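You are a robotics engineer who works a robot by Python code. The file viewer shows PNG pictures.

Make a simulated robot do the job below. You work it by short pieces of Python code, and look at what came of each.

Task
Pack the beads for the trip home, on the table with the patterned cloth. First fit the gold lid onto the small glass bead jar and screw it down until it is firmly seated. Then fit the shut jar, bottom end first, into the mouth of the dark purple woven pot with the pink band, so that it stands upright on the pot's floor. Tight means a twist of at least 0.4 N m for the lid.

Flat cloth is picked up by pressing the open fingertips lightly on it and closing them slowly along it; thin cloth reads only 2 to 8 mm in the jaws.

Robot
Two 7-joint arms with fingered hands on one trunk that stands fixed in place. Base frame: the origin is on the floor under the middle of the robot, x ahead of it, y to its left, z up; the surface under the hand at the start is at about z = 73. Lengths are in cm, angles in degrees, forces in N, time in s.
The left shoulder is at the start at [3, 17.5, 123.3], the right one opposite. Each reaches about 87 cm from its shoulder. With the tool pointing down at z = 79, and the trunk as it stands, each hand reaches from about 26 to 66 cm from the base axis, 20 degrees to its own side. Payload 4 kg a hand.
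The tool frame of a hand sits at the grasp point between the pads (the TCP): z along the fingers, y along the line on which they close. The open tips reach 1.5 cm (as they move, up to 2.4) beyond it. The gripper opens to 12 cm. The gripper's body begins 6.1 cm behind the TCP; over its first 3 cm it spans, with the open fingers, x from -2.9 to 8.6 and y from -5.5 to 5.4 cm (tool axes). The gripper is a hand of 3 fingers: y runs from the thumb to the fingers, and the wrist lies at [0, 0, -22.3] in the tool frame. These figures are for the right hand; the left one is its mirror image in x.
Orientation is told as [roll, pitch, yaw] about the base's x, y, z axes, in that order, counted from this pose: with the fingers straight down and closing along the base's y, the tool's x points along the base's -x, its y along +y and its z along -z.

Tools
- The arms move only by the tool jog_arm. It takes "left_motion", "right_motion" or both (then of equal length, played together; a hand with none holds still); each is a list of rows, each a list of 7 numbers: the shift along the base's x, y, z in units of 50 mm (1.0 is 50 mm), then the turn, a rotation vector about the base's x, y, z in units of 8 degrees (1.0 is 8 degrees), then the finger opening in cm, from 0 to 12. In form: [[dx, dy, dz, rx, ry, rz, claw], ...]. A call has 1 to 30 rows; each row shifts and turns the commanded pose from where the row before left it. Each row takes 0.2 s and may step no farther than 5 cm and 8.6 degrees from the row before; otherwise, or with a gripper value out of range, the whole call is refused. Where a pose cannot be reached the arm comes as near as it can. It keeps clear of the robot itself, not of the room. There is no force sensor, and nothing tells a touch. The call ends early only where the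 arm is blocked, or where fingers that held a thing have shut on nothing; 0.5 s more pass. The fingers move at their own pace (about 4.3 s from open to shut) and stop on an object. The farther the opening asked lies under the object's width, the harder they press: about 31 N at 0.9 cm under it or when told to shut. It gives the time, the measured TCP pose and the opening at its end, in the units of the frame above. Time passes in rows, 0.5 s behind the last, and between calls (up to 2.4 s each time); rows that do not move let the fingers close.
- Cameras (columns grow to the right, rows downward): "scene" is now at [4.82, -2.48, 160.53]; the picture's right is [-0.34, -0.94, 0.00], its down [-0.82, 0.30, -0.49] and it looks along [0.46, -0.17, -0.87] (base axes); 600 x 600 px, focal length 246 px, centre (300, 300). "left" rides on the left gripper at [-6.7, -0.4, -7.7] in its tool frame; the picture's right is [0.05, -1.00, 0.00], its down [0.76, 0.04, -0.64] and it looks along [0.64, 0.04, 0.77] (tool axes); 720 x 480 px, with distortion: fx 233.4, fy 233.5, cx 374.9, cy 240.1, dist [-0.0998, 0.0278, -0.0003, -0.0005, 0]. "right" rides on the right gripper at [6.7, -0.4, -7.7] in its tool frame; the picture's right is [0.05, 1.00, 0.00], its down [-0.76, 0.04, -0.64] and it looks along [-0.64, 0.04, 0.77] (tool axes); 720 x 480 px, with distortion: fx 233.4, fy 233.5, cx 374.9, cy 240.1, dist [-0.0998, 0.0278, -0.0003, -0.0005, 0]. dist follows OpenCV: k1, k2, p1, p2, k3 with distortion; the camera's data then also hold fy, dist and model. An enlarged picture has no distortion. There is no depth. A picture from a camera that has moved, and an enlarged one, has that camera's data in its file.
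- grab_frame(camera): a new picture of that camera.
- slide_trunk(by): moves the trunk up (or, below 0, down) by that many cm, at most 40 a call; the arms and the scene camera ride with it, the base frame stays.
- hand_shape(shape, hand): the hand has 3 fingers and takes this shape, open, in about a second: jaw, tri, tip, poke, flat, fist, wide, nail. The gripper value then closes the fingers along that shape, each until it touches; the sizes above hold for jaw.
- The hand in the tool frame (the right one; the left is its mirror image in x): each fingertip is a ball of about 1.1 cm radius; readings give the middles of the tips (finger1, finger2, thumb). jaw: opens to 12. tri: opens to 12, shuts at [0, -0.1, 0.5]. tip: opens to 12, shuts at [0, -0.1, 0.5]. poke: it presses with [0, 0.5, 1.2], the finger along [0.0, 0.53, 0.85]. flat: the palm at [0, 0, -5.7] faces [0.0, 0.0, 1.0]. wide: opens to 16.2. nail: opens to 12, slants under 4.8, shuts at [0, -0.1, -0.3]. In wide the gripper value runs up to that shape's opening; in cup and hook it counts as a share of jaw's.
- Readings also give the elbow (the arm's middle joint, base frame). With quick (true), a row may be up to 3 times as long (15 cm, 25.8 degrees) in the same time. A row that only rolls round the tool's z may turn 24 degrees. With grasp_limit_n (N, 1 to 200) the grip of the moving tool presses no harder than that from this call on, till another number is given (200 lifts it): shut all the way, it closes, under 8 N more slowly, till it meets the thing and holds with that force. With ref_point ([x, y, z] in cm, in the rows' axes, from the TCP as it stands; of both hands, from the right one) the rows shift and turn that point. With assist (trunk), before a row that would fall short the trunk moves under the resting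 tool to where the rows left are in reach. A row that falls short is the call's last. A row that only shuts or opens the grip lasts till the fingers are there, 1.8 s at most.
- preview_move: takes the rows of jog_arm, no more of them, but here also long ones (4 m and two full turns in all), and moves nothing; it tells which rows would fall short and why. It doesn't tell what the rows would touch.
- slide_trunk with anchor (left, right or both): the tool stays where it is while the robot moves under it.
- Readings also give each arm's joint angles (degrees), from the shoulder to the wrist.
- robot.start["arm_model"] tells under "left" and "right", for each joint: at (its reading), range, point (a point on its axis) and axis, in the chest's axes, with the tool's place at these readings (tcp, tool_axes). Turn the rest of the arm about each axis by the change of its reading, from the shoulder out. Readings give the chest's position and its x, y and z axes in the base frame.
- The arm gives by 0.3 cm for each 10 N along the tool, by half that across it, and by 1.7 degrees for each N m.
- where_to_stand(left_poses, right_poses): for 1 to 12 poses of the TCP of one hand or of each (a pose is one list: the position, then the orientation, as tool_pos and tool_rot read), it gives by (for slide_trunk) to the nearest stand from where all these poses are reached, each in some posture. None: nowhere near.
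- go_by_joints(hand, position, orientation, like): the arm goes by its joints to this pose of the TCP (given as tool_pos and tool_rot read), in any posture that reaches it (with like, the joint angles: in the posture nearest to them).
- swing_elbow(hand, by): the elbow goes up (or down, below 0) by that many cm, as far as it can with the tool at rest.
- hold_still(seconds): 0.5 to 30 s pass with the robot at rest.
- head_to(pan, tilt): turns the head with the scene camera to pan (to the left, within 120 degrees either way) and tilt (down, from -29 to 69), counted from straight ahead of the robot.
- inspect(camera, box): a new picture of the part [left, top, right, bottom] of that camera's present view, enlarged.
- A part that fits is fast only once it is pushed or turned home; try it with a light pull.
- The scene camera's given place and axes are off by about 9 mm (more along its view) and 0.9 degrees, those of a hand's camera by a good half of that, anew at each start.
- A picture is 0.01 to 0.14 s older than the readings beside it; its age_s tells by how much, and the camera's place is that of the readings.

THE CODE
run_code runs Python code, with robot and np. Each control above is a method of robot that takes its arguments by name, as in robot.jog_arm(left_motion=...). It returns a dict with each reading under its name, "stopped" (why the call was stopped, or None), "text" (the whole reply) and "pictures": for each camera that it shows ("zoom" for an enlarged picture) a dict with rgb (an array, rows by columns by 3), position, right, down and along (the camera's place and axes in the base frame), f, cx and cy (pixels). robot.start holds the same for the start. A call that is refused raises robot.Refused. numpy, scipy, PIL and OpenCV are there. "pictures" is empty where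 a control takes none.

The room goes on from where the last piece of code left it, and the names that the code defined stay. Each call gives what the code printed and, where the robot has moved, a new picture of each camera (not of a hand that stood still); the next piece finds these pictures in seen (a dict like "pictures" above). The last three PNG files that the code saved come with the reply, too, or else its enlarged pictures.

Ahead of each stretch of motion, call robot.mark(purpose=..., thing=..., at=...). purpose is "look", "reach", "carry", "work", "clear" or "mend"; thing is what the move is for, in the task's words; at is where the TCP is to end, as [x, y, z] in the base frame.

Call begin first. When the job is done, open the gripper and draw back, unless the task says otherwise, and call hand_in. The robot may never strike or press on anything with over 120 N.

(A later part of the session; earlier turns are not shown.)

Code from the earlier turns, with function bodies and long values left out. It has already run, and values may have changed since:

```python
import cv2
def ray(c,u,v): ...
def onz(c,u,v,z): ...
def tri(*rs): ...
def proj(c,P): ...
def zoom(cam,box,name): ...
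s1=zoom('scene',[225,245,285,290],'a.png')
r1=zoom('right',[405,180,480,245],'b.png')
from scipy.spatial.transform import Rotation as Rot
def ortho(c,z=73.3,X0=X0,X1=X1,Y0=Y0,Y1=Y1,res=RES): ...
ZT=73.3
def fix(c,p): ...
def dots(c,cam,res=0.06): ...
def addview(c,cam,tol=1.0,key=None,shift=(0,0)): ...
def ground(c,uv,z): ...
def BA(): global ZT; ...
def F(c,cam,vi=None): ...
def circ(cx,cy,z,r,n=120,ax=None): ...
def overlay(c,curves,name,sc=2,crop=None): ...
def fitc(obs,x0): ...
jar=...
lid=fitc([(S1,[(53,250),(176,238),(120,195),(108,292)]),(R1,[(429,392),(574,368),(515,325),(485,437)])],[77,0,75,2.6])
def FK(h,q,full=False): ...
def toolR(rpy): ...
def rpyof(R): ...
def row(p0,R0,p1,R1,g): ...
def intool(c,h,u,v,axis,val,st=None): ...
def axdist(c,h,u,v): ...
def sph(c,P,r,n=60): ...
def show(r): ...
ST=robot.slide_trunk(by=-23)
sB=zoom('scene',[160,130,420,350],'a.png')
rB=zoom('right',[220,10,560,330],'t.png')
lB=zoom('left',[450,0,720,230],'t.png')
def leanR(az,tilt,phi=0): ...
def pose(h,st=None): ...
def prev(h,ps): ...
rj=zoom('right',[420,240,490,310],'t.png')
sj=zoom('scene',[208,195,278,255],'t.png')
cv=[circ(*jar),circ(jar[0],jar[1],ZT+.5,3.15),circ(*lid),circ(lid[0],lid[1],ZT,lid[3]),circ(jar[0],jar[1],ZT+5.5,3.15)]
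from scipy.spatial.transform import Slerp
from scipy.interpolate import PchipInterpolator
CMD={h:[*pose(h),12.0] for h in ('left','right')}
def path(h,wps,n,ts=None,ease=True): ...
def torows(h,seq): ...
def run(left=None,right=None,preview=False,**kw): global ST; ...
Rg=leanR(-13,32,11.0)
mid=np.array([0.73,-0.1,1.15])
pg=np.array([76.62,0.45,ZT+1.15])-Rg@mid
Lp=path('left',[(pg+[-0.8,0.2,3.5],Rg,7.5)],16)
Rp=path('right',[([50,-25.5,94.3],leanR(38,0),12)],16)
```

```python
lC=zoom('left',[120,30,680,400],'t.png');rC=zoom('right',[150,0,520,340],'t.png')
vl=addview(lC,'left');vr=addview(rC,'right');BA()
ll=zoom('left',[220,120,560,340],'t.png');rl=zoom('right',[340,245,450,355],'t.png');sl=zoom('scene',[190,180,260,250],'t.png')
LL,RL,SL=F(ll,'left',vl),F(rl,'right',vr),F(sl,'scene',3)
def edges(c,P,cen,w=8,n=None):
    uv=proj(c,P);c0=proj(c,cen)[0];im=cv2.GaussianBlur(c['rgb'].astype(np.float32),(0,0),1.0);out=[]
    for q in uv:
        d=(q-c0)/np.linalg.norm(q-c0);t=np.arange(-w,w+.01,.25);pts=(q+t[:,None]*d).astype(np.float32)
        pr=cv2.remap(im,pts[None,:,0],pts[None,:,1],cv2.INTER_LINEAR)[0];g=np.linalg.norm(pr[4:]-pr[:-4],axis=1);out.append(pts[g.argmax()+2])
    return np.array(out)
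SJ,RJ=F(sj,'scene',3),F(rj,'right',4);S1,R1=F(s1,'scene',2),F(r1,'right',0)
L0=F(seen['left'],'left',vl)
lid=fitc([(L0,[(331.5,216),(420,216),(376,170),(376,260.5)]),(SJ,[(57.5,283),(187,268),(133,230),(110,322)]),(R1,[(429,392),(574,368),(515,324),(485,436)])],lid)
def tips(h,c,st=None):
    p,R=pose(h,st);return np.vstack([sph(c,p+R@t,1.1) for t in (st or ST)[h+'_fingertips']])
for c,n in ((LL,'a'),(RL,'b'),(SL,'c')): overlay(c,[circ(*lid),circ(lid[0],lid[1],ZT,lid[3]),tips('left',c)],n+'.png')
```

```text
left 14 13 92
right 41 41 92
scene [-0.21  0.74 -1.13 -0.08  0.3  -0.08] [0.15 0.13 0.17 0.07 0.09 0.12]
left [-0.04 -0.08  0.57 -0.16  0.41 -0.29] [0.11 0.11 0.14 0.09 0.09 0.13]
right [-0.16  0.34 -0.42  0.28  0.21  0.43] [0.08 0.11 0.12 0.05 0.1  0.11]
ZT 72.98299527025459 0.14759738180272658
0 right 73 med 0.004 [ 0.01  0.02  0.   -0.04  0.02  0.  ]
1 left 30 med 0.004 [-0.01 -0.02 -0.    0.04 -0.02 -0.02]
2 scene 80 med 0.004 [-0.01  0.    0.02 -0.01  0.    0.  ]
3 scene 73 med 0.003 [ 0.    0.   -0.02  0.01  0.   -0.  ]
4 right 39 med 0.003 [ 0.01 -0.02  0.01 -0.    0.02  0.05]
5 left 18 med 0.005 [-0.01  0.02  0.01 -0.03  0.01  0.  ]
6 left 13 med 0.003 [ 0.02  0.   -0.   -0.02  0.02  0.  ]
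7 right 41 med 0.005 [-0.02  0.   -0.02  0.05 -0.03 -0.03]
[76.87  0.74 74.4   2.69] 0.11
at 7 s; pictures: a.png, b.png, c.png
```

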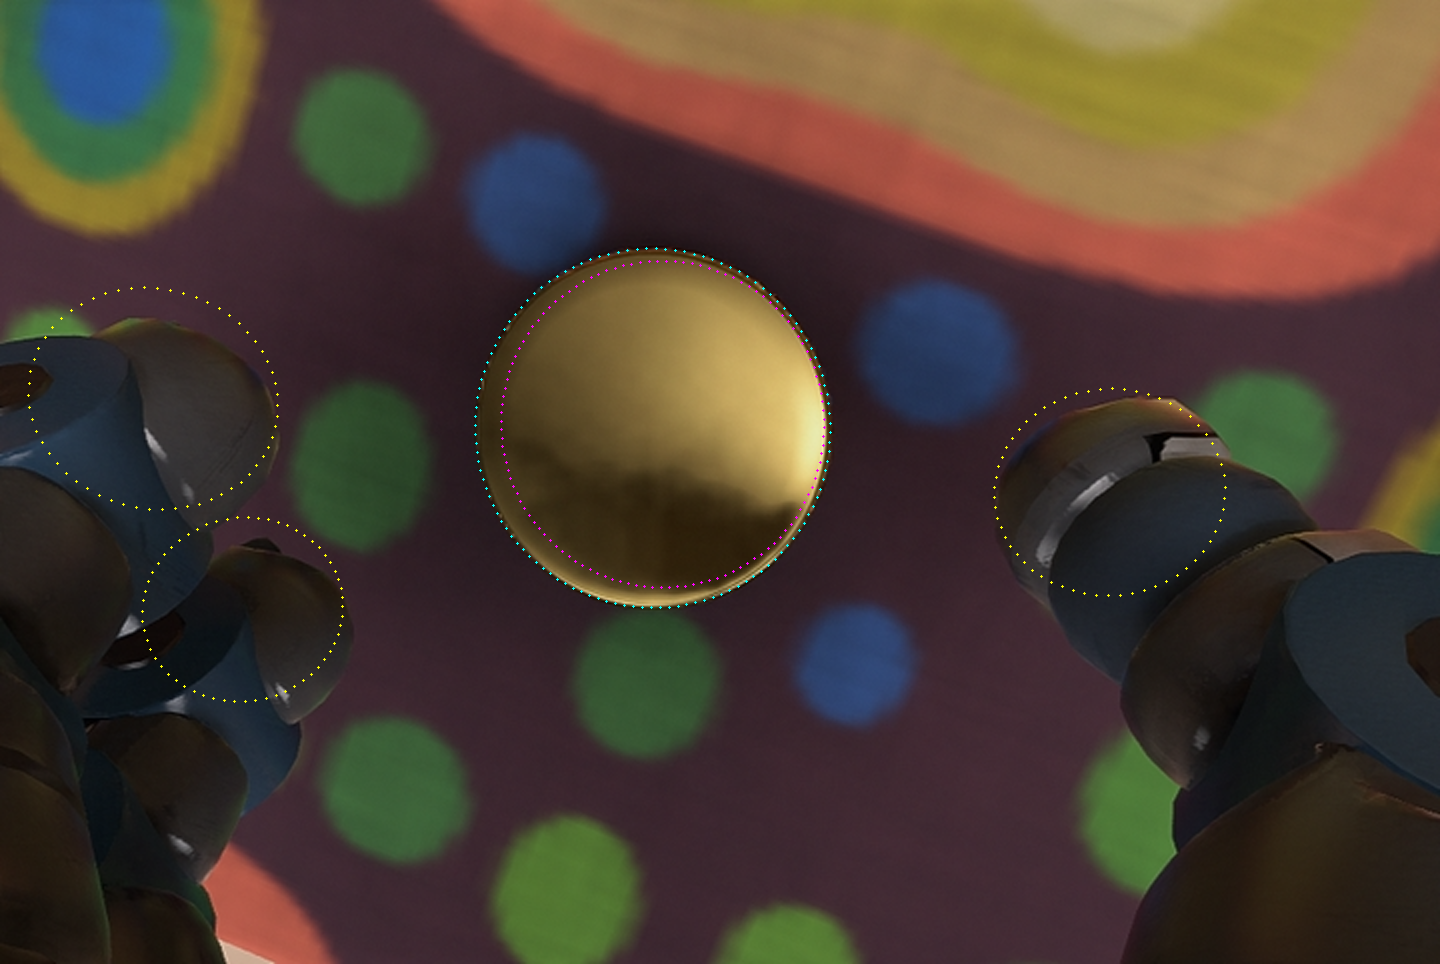

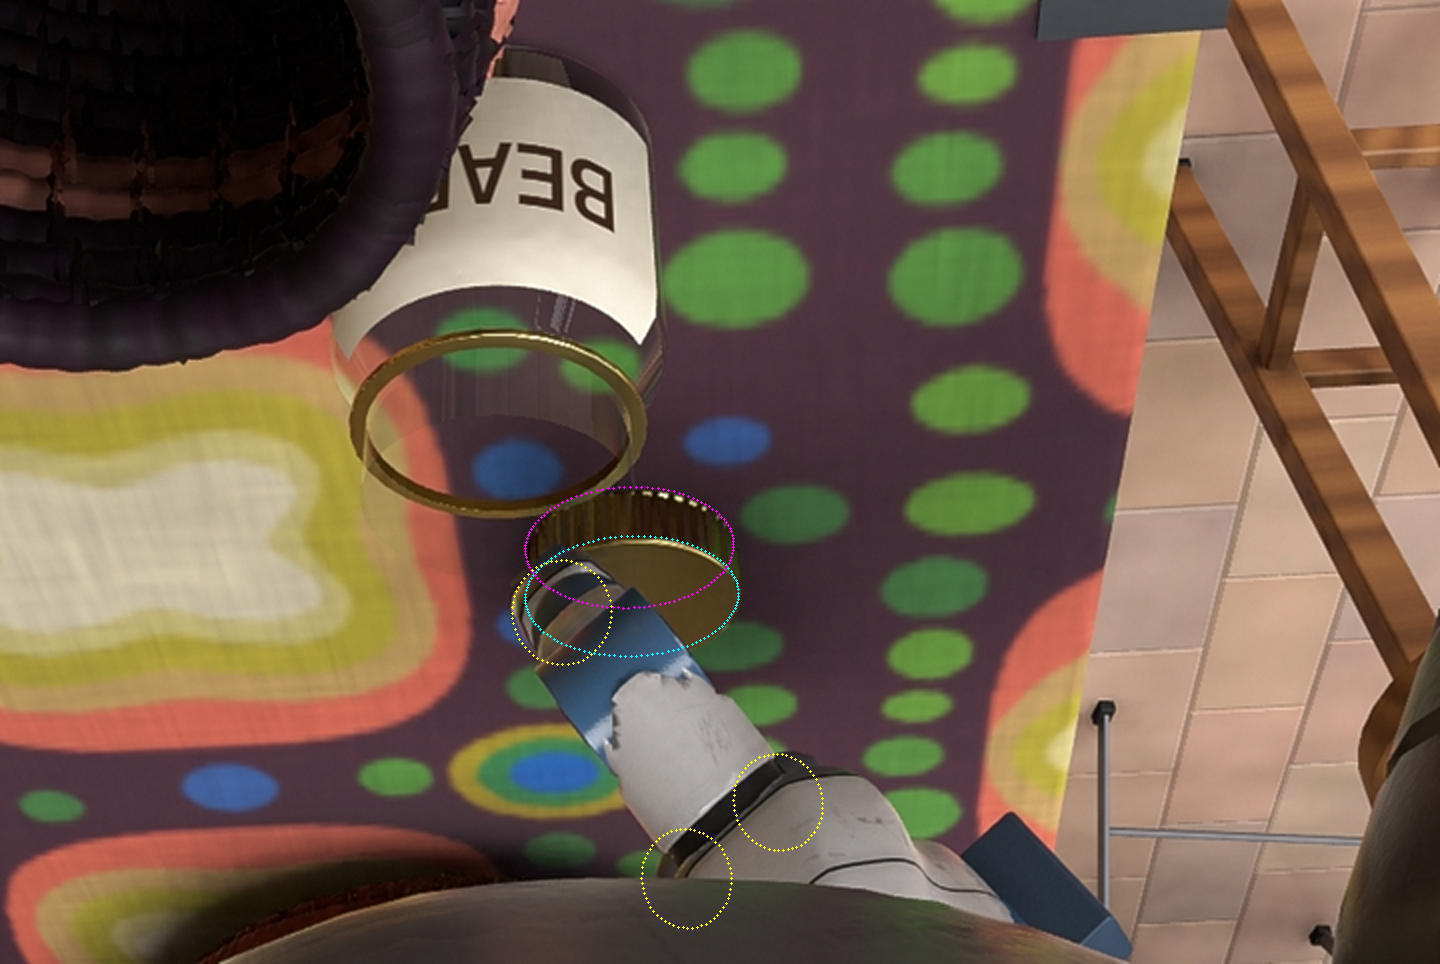

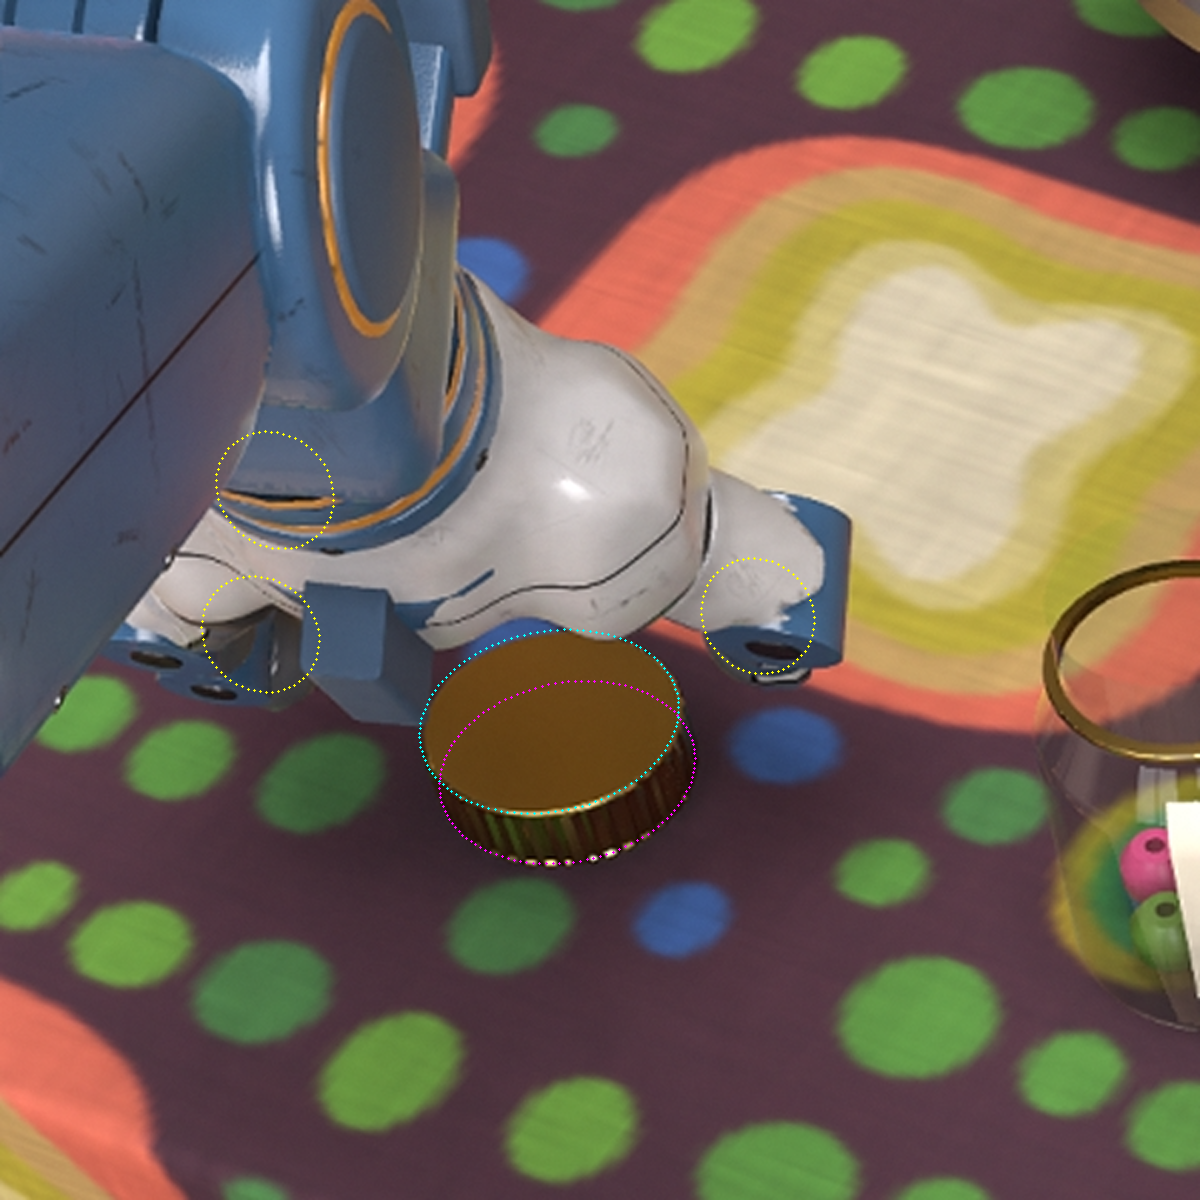

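```python
Rg=leanR(-13,32,10.7)
mid=np.array([0.72,-0.03,0.44])
pg=np.array([76.87,0.74,ZT+1.08])-Rg@mid;print(pg,np.linalg.norm(pg-22.3*Rg[:,2]-[3.01,17.59,100.38]))
print([pg+Rg@t for t in ([1.42,3.7,.47],[0.02,-3.72,.4])])
off=np.array([0.14,-0.01,-0.2])
Lp=path('left',[(pg-off,Rg,6.5)],6)
run(Lp,preview=True)
robot.mark(purpose='reach',thing='gold lid',at=[float(a) for a in pg])
run(Lp)
p,R=pose('left');print([p+R@t for t in ST['left_fingertips']])
lC=zoom('left',[60,0,720,400],'t.png');vl=addview(lC,'left');BA()
ll=zoom('left',[220,120,560,340],'t.png');rl=zoom('right',[340,245,450,355],'t.png');sl=zoom('scene',[190,180,260,250],'t.png')
LL,RL,SL=F(ll,'left',vl),F(rl,'right',vr),F(sl,'scene',3)
for c,n in ((LL,'a'),(RL,'b'),(SL,'c')): overlay(c,[circ(*lid),circ(lid[0],lid[1],ZT,lid[3]),tips('left',c)],n+'.png')
```

```text
[77.21  0.55 74.81] 64.65516784437783
[array([77.74,  4.43, 74.04]), array([76.01, -2.92, 74.1 ])]
every row is in reach
left fingertips at the last pose, as now bent (base frame): [[80.4, 4.4, 75.7], [78.1, 5.5, 74.2], [75.5, -4.0, 74.1]]
clock: 8.8
left_tool_pos: [77.08, 0.57, 75.22]
left_tool_rot: [6.3, -31.6, -25.7]
left_gripper_width: 6.64
left_shape: jaw
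left_fingertips: [[-1.5, 4.35, 0.47], [1.47, 4.46, 0.53], [-0.09, -4.55, 0.26]]
left_joint angles: [-9.4, 94.1, 5.9, 11.4, -27.0, 47.0, 81.8]
left_elbow: [35.36, 10.12, 96.53]
right_tool_pos: [49.98, -25.52, 94.22]
right_tool_rot: [0.0, 0.1, 37.9]
right_gripper_width: 11.99
right_shape: jaw
right_fingertips: [[1.55, 7.02, 0.47], [-1.45, 7.04, 0.53], [-0.04, -7.16, 0.37]]
right_joint angles: [5.2, 26.1, 4.1, 90.1, -24.2, 65.3, -118.9]
right_elbow: [20.76, -28.58, 126.31]
left joints allow a turn about the tool's z of: [0.0, 0.0]
trunk travel left (down, up): [-6.5, 47.5]
chest position: [0.0, 0.08, 100.4]
chest axes: [[1.0, 0.0002, 0.0001], [-0.0002, 1.0, 0.0002], [-0.0001, -0.0002, 1.0]]
head pan, tilt: [-20.2, 60.7]
left err [0.01 0.01 0.21] [-0.34 -0.08 -0.31]
right err [-0.02 -0.02 -0.08] [-0.06  0.08 -0.1 ]
[array([80.12,  3.96, 76.01]), array([77.92,  5.15, 74.42]), array([75.56, -3.68, 74.62])]
left 11 11 92
scene [-0.24  0.71 -1.19 -0.09  0.31 -0.04] [0.15 0.13 0.17 0.07 0.09 0.12]
left [-0.05 -0.04  0.52 -0.13  0.39 -0.26] [0.11 0.1  0.13 0.08 0.08 0.12]
right [-0.17  0.37 -0.46  0.28  0.18  0.47] [0.08 0.11 0.11 0.05 0.09 0.1 ]
ZT 73.01594025437673 0.1402536544674351
0 right 73 med 0.005 [ 0.01  0.03 -0.   -0.04  0.02  0.  ]
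1 left 30 med 0.004 [-0.01 -0.02 -0.    0.03 -0.01 -0.01]
2 scene 80 med 0.004 [-0.01  0.    0.02 -0.01  0.    0.  ]
3 scene 73 med 0.003 [ 0.    0.   -0.02  0.01  0.   -0.  ]
4 right 39 med 0.003 [ 0.01 -0.02  0.02  0.    0.01  0.05]
5 left 18 med 0.004 [-0.01  0.01  0.01 -0.03  0.02 -0.01]
6 left 13 med 0.005 [ 0.03 -0.04  0.    0.    0.04  0.03]
7 right 41 med 0.005 [-0.02 -0.   -0.02  0.05 -0.03 -0.03]
8 left 11 med 0.006 [-0.01  0.04 -0.01 -0.01 -0.03 -0.02]
at 9 s; pictures: scene, left, a.png, b.png, c.png
```

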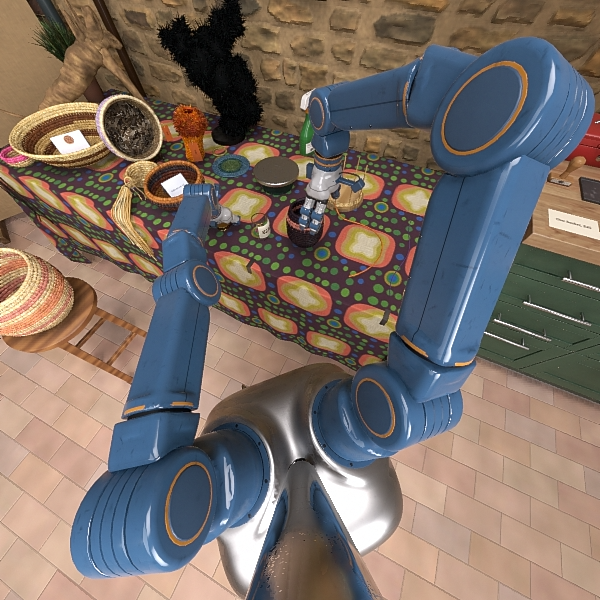

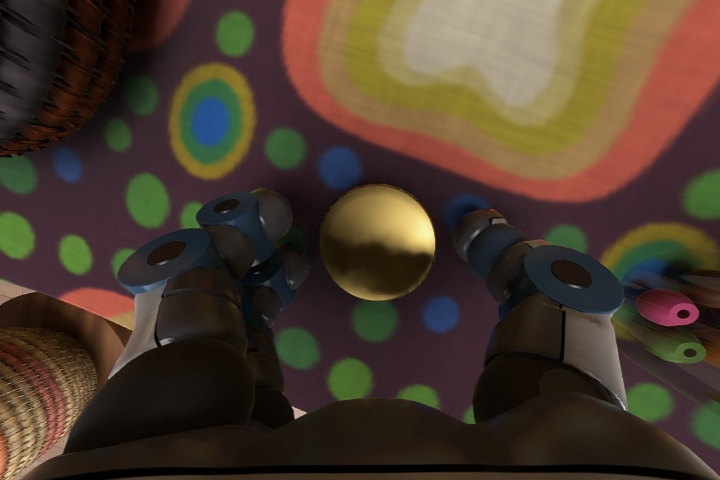

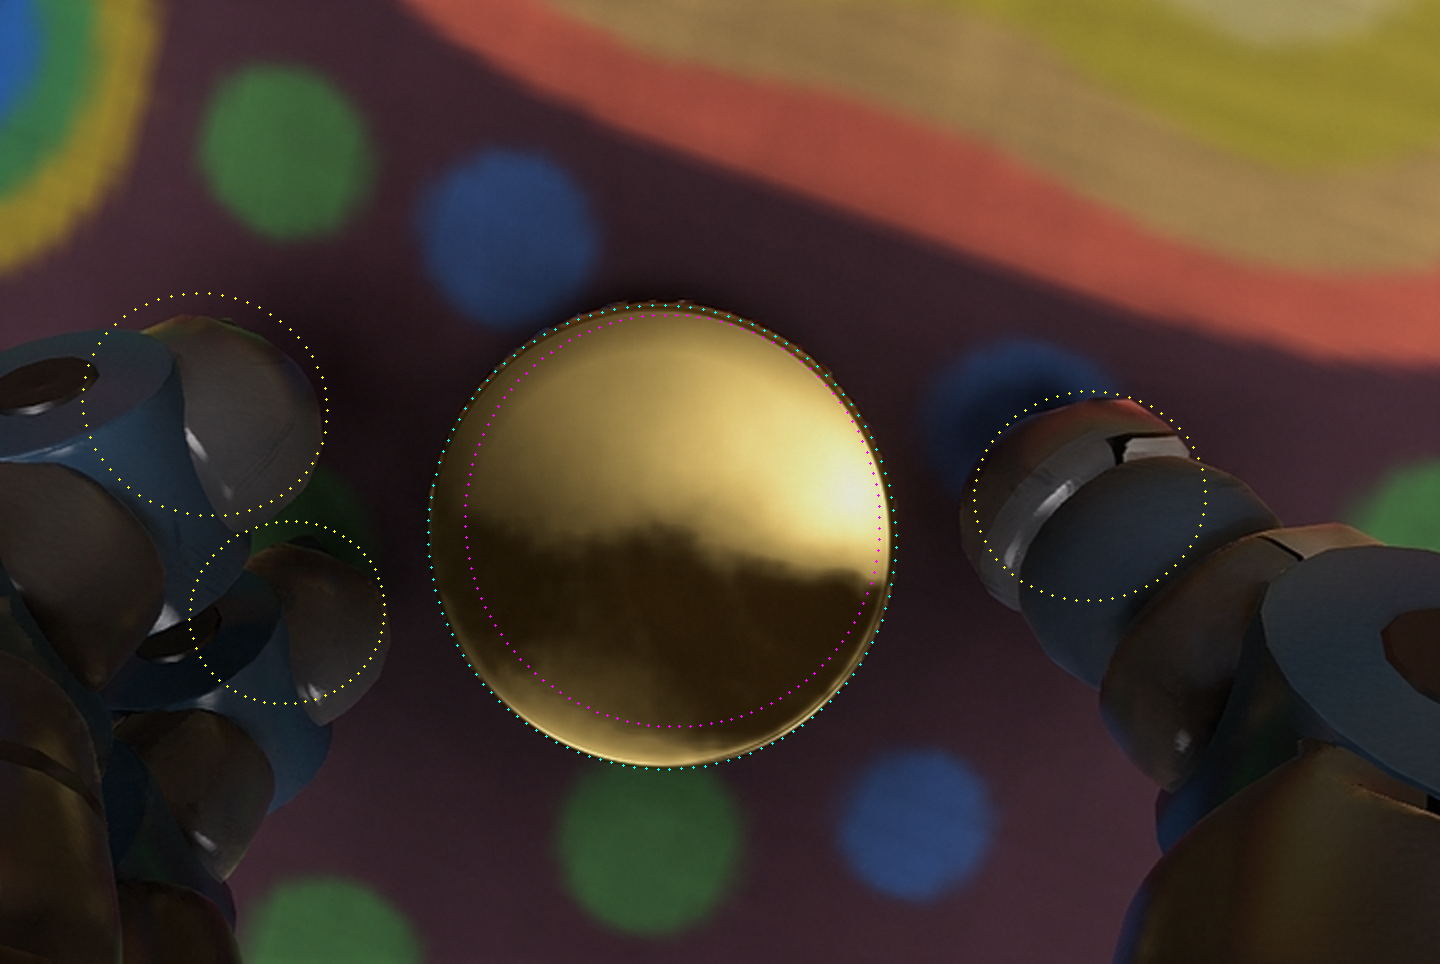

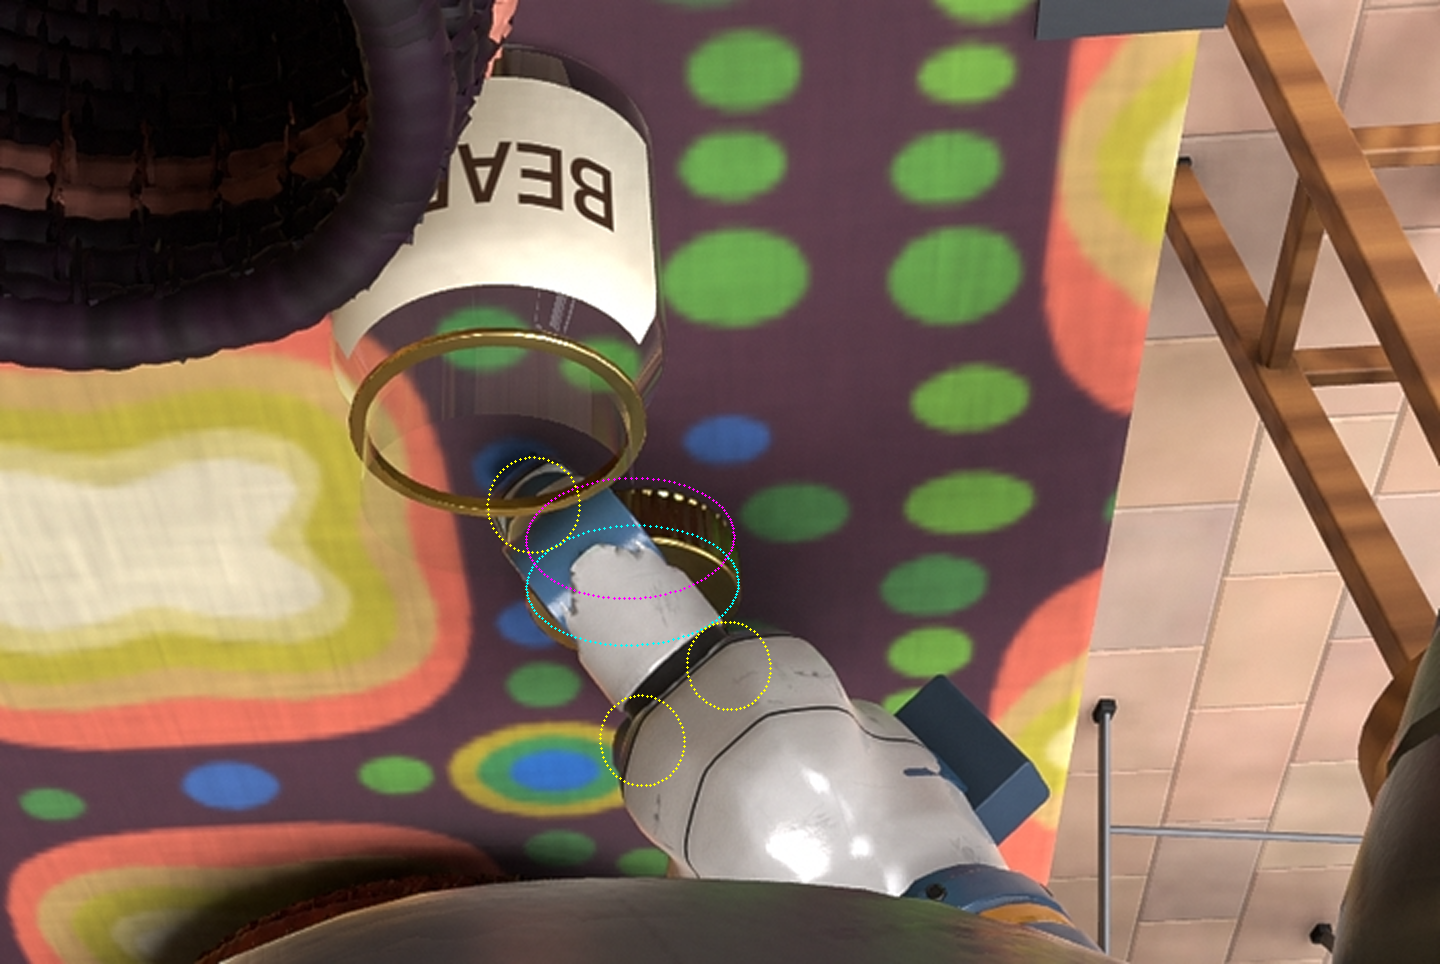

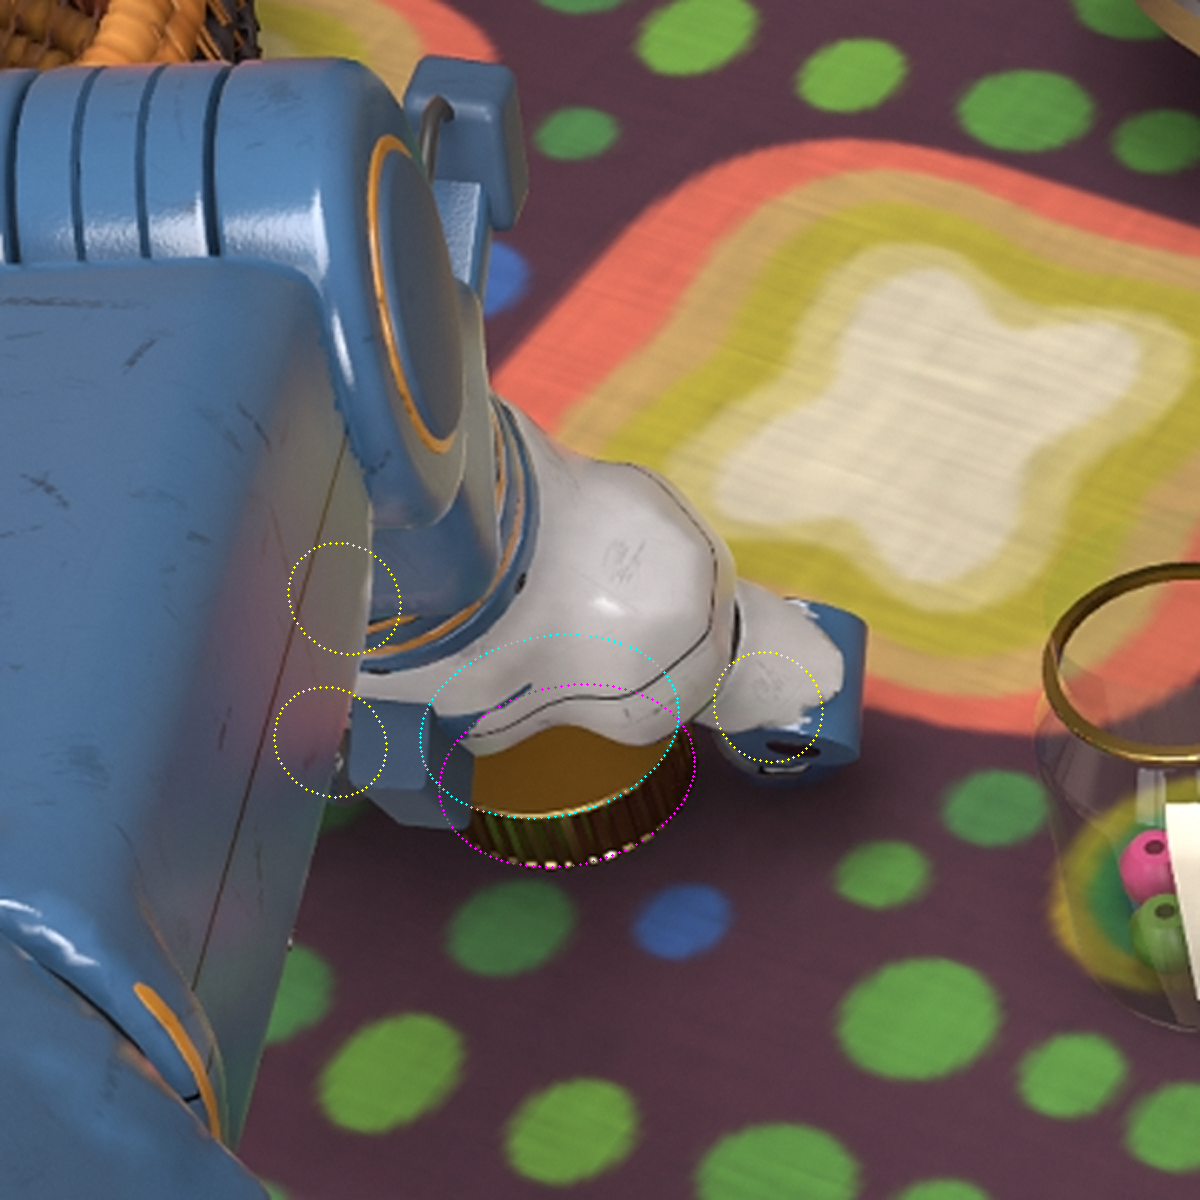

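```python
Rg=leanR(-12,34,13.4)
mid=np.array([0.73,-0.05,0.42])
pg=np.array([76.87,0.76,ZT+1.05])-Rg@mid;print(pg,np.linalg.norm(pg-22.3*Rg[:,2]-[3.01,17.59,100.38]))
print([pg+Rg@t for t in ([1.48,3.65,.5],[-0.02,-3.75,.33])])
Lp=path('left',[(pg,Rg,6.0)],3)
run(Lp)
p,R=pose('left');print([p+R@t for t in ST['left_fingertips']])
lC=zoom('left',[60,0,720,400],'t.png');vl=addview(lC,'left');BA()
ll=zoom('left',[220,120,560,340],'t.png');rl=zoom('right',[350,260,420,330],'t.png')
LL,RL=F(ll,'left',vl),F(rl,'right',vr)
for c,n in ((LL,'a'),(RL,'b')): overlay(c,[circ(*lid),circ(lid[0],lid[1],ZT,lid[3]),tips('left',c)],n+'.png')
```

```text
[77.2   0.57 74.82] 64.04238930129246
[array([77.8 ,  4.42, 74.07]), array([75.93, -2.9 , 74.07])]
clock: 9.9
left_tool_pos: [77.4, 0.71, 75.21]
left_tool_rot: [8.4, -33.4, -27.7]
left_gripper_width: 5.74
left_shape: jaw
left_fingertips: [[-1.55, 3.91, 0.47], [1.44, 4.07, 0.56], [0.0, -3.91, 0.25]]
left_joint angles: [-8.7, 88.6, 6.4, 23.7, -32.5, 39.2, 86.2]
left_elbow: [35.78, 11.32, 99.44]
right_tool_pos: [50.0, -25.53, 94.24]
right_tool_rot: [0.0, 0.1, 37.9]
right_gripper_width: 11.99
right_shape: jaw
right_fingertips: [[1.55, 7.02, 0.47], [-1.45, 7.04, 0.53], [-0.04, -7.16, 0.37]]
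right_joint angles: [5.3, 26.2, 4.1, 89.9, -24.2, 65.6, -119.0]
right_elbow: [20.78, -28.65, 126.45]
left joints allow a turn about the tool's z of: [260.0, -90.0]
trunk travel left (down, up): [-6.5, 47.5]
chest position: [-0.08, 0.08, 100.19]
chest axes: [[1.0, 0.0001, 0.0006], [-0.0001, 1.0, -0.0002], [-0.0006, 0.0002, 1.0]]
head pan, tilt: [-20.2, 60.7]
left err [0.2  0.14 0.39] [-0.57 -0.2   0.07]
right err [ 0.   -0.03 -0.06] [-0.06  0.08 -0.1 ]
[array([80.32,  3.62, 76.15]), array([78.23,  4.92, 74.45]), array([76.02, -2.89, 74.53])]
left 9 8 92
scene [-0.26  0.73 -1.18 -0.09  0.33 -0.02] [0.15 0.12 0.16 0.07 0.08 0.11]
left [-0.05 -0.05  0.53 -0.12  0.38 -0.24] [0.11 0.1  0.13 0.08 0.08 0.12]
right [-0.16  0.35 -0.46  0.28  0.17  0.48] [0.08 0.11 0.11 0.05 0.09 0.1 ]
ZT 73.00616070111545 0.13585903311091932
0 right 73 med 0.005 [ 0.01  0.03 -0.   -0.04  0.02  0.  ]
1 left 30 med 0.004 [-0.   -0.02 -0.    0.03 -0.01 -0.01]
2 scene 80 med 0.004 [-0.01  0.    0.02 -0.01  0.    0.  ]
3 scene 73 med 0.003 [ 0.    0.   -0.02  0.01  0.   -0.  ]
4 right 39 med 0.003 [ 0.   -0.02  0.02 -0.    0.01  0.05]
5 left 18 med 0.004 [-0.01  0.01  0.01 -0.03  0.02 -0.  ]
6 left 13 med 0.007 [ 0.04 -0.03  0.    0.    0.05  0.03]
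7 right 41 med 0.005 [-0.01 -0.   -0.02  0.05 -0.03 -0.03]
8 left 11 med 0.006 [-0.    0.04 -0.01 -0.01 -0.01 -0.01]
9 left 8 med 0.005 [-0.02 -0.    0.    0.   -0.03 -0.01]
at 10 s; pictures: scene, left, t.png, a.png, b.png
```

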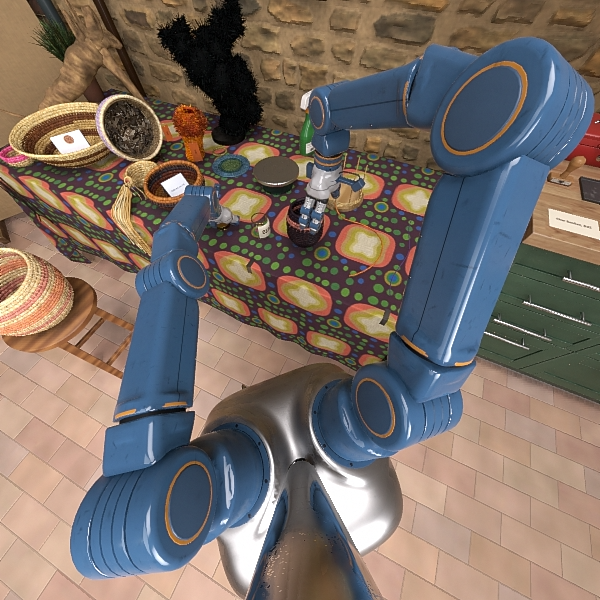

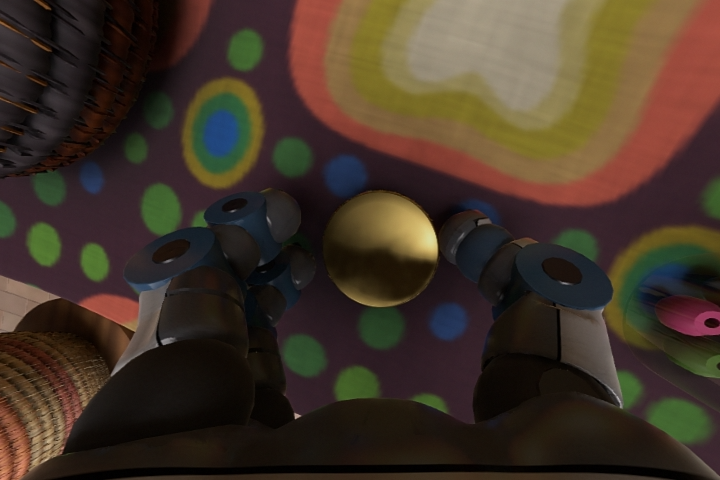

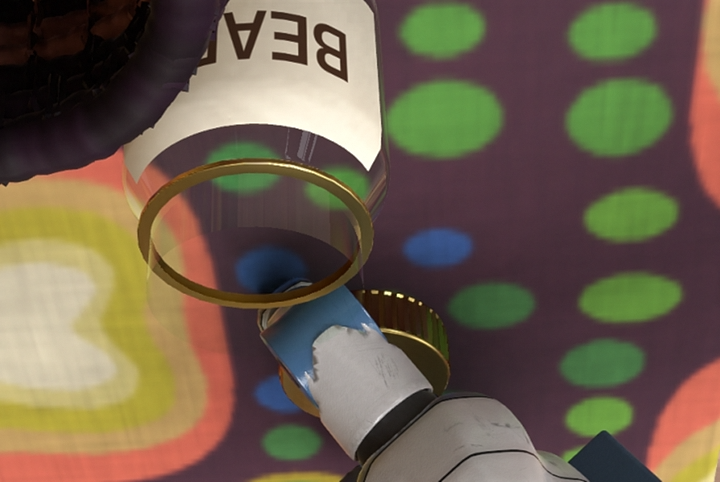

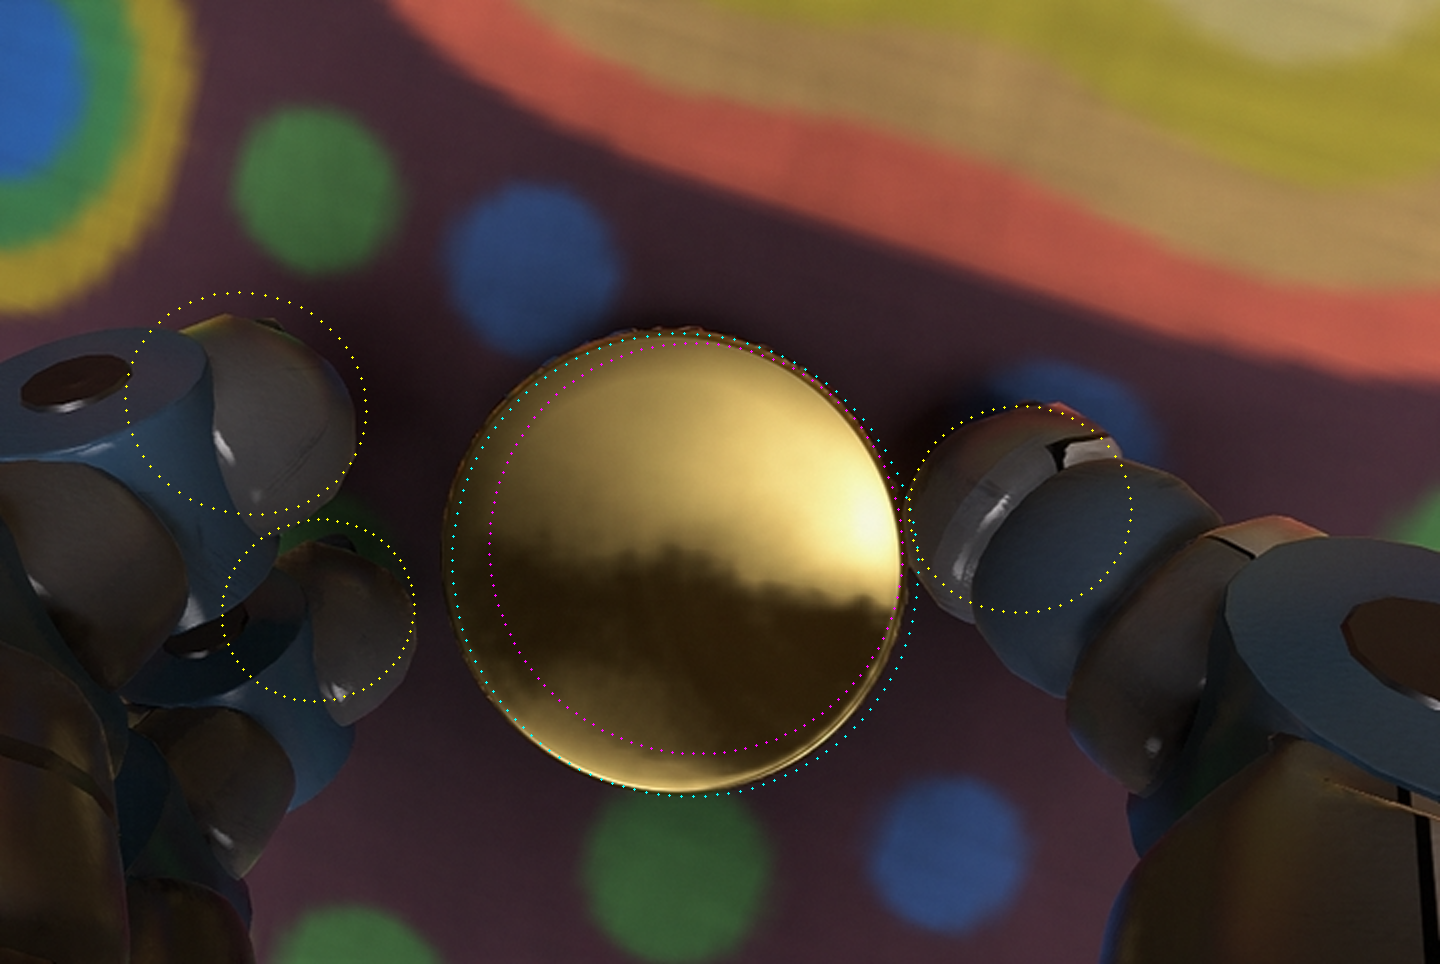

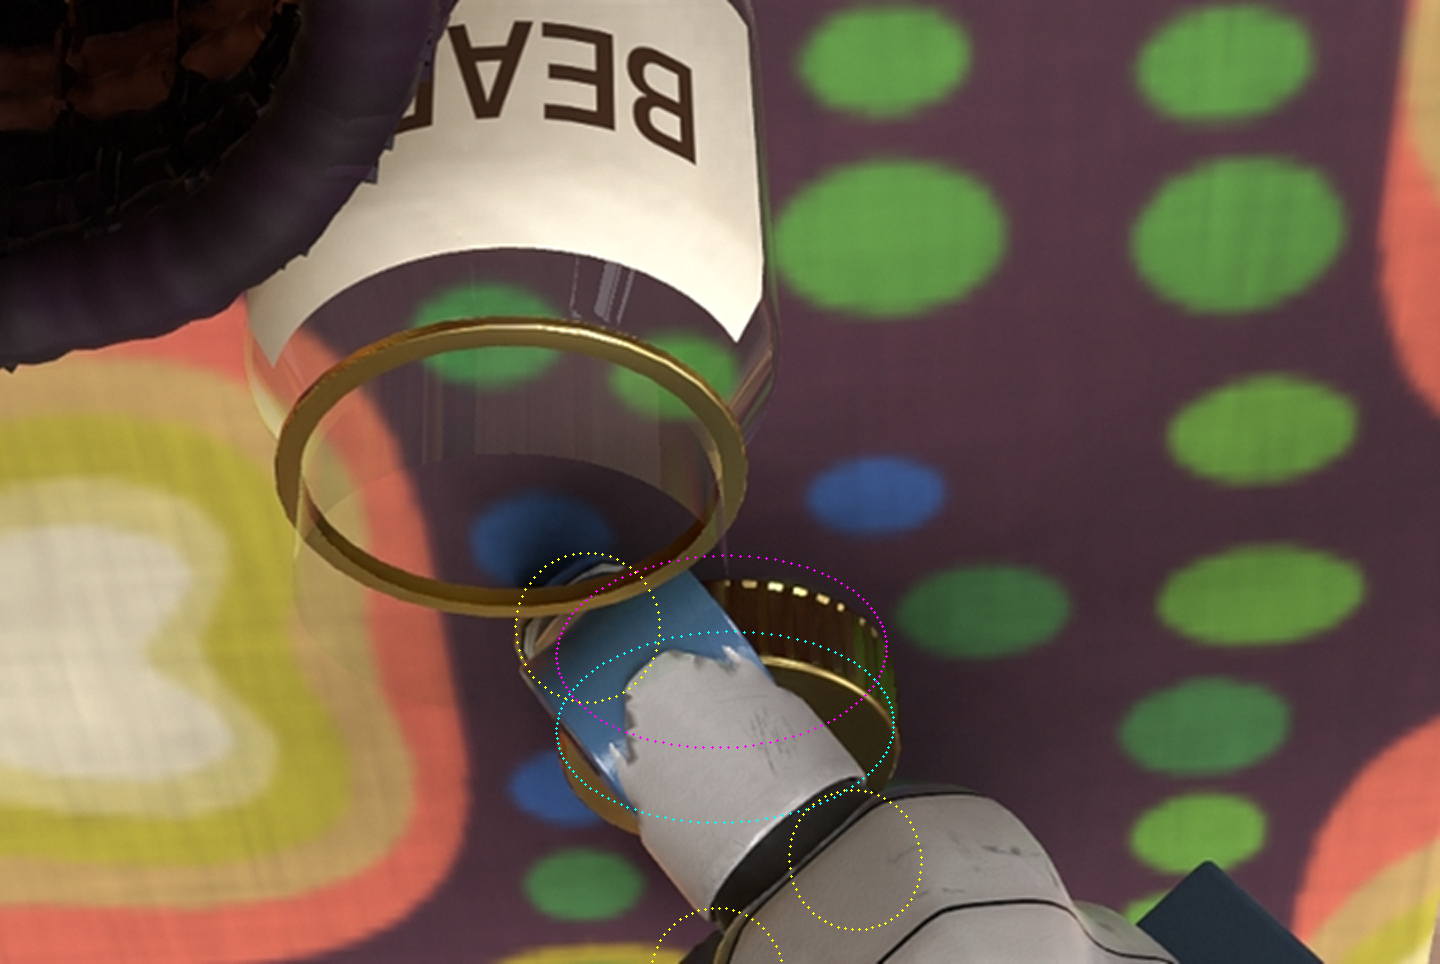

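```python
pq=pg+[0.05,0.05,0.17]
run([(pq,Rg,5.6),(pq,Rg,4.7),(pq,Rg,4.7)])
p,R=pose('left');print([p+R@t for t in ST['left_fingertips']])
ll=zoom('left',[220,120,560,340],'t.png');rl=zoom('right',[350,260,420,330],'t.png');sl=zoom('scene',[200,195,250,245],'t.png')
LL,RL,SL=F(ll,'left'),F(rl,'right'),F(sl,'scene')
for c,n in ((LL,'a'),(RL,'b'),(SL,'c')): overlay(c,[circ(*lid),circ(lid[0],lid[1],ZT,lid[3]),tips('left',c)],n+'.png')
```

```text
clock: 11.5
left_tool_pos: [77.4, 0.78, 75.23]
left_tool_rot: [8.8, -33.1, -27.9]
left_gripper_width: 4.65
left_shape: jaw
left_fingertips: [[-1.48, 2.97, 0.47], [1.66, 3.7, 0.54], [0.02, -3.3, 0.32]]
left_joint angles: [-8.9, 89.3, 6.4, 22.1, -32.5, 40.1, 85.7]
left_elbow: [35.87, 11.05, 99.24]
right_tool_pos: [50.0, -25.54, 94.22]
right_tool_rot: [0.0, 0.1, 37.9]
right_gripper_width: 11.99
right_shape: jaw
right_fingertips: [[1.55, 7.02, 0.47], [-1.45, 7.04, 0.53], [-0.04, -7.16, 0.37]]
right_joint angles: [5.3, 26.1, 4.1, 89.9, -24.2, 65.5, -119.0]
right_elbow: [20.73, -28.6, 126.53]
left joints allow a turn about the tool's z of: [260.0, -90.0]
trunk travel left (down, up): [-6.5, 47.5]
chest position: [-0.04, 0.06, 100.18]
chest axes: [[1.0, 0.0001, 0.0002], [-0.0001, 1.0, -0.0001], [-0.0002, 0.0001, 1.0]]
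head pan, tilt: [-20.2, 60.7]
left err [0.15 0.16 0.24] [-0.13 -0.1   0.09]
right err [ 0.   -0.04 -0.08] [-0.06  0.08 -0.1 ]
[array([79.91,  2.85, 76.03]), array([77.91,  4.74, 74.35]), array([76.28, -2.26, 74.53])]
at 11 s; pictures: scene, left, a.png, b.png, c.png
```

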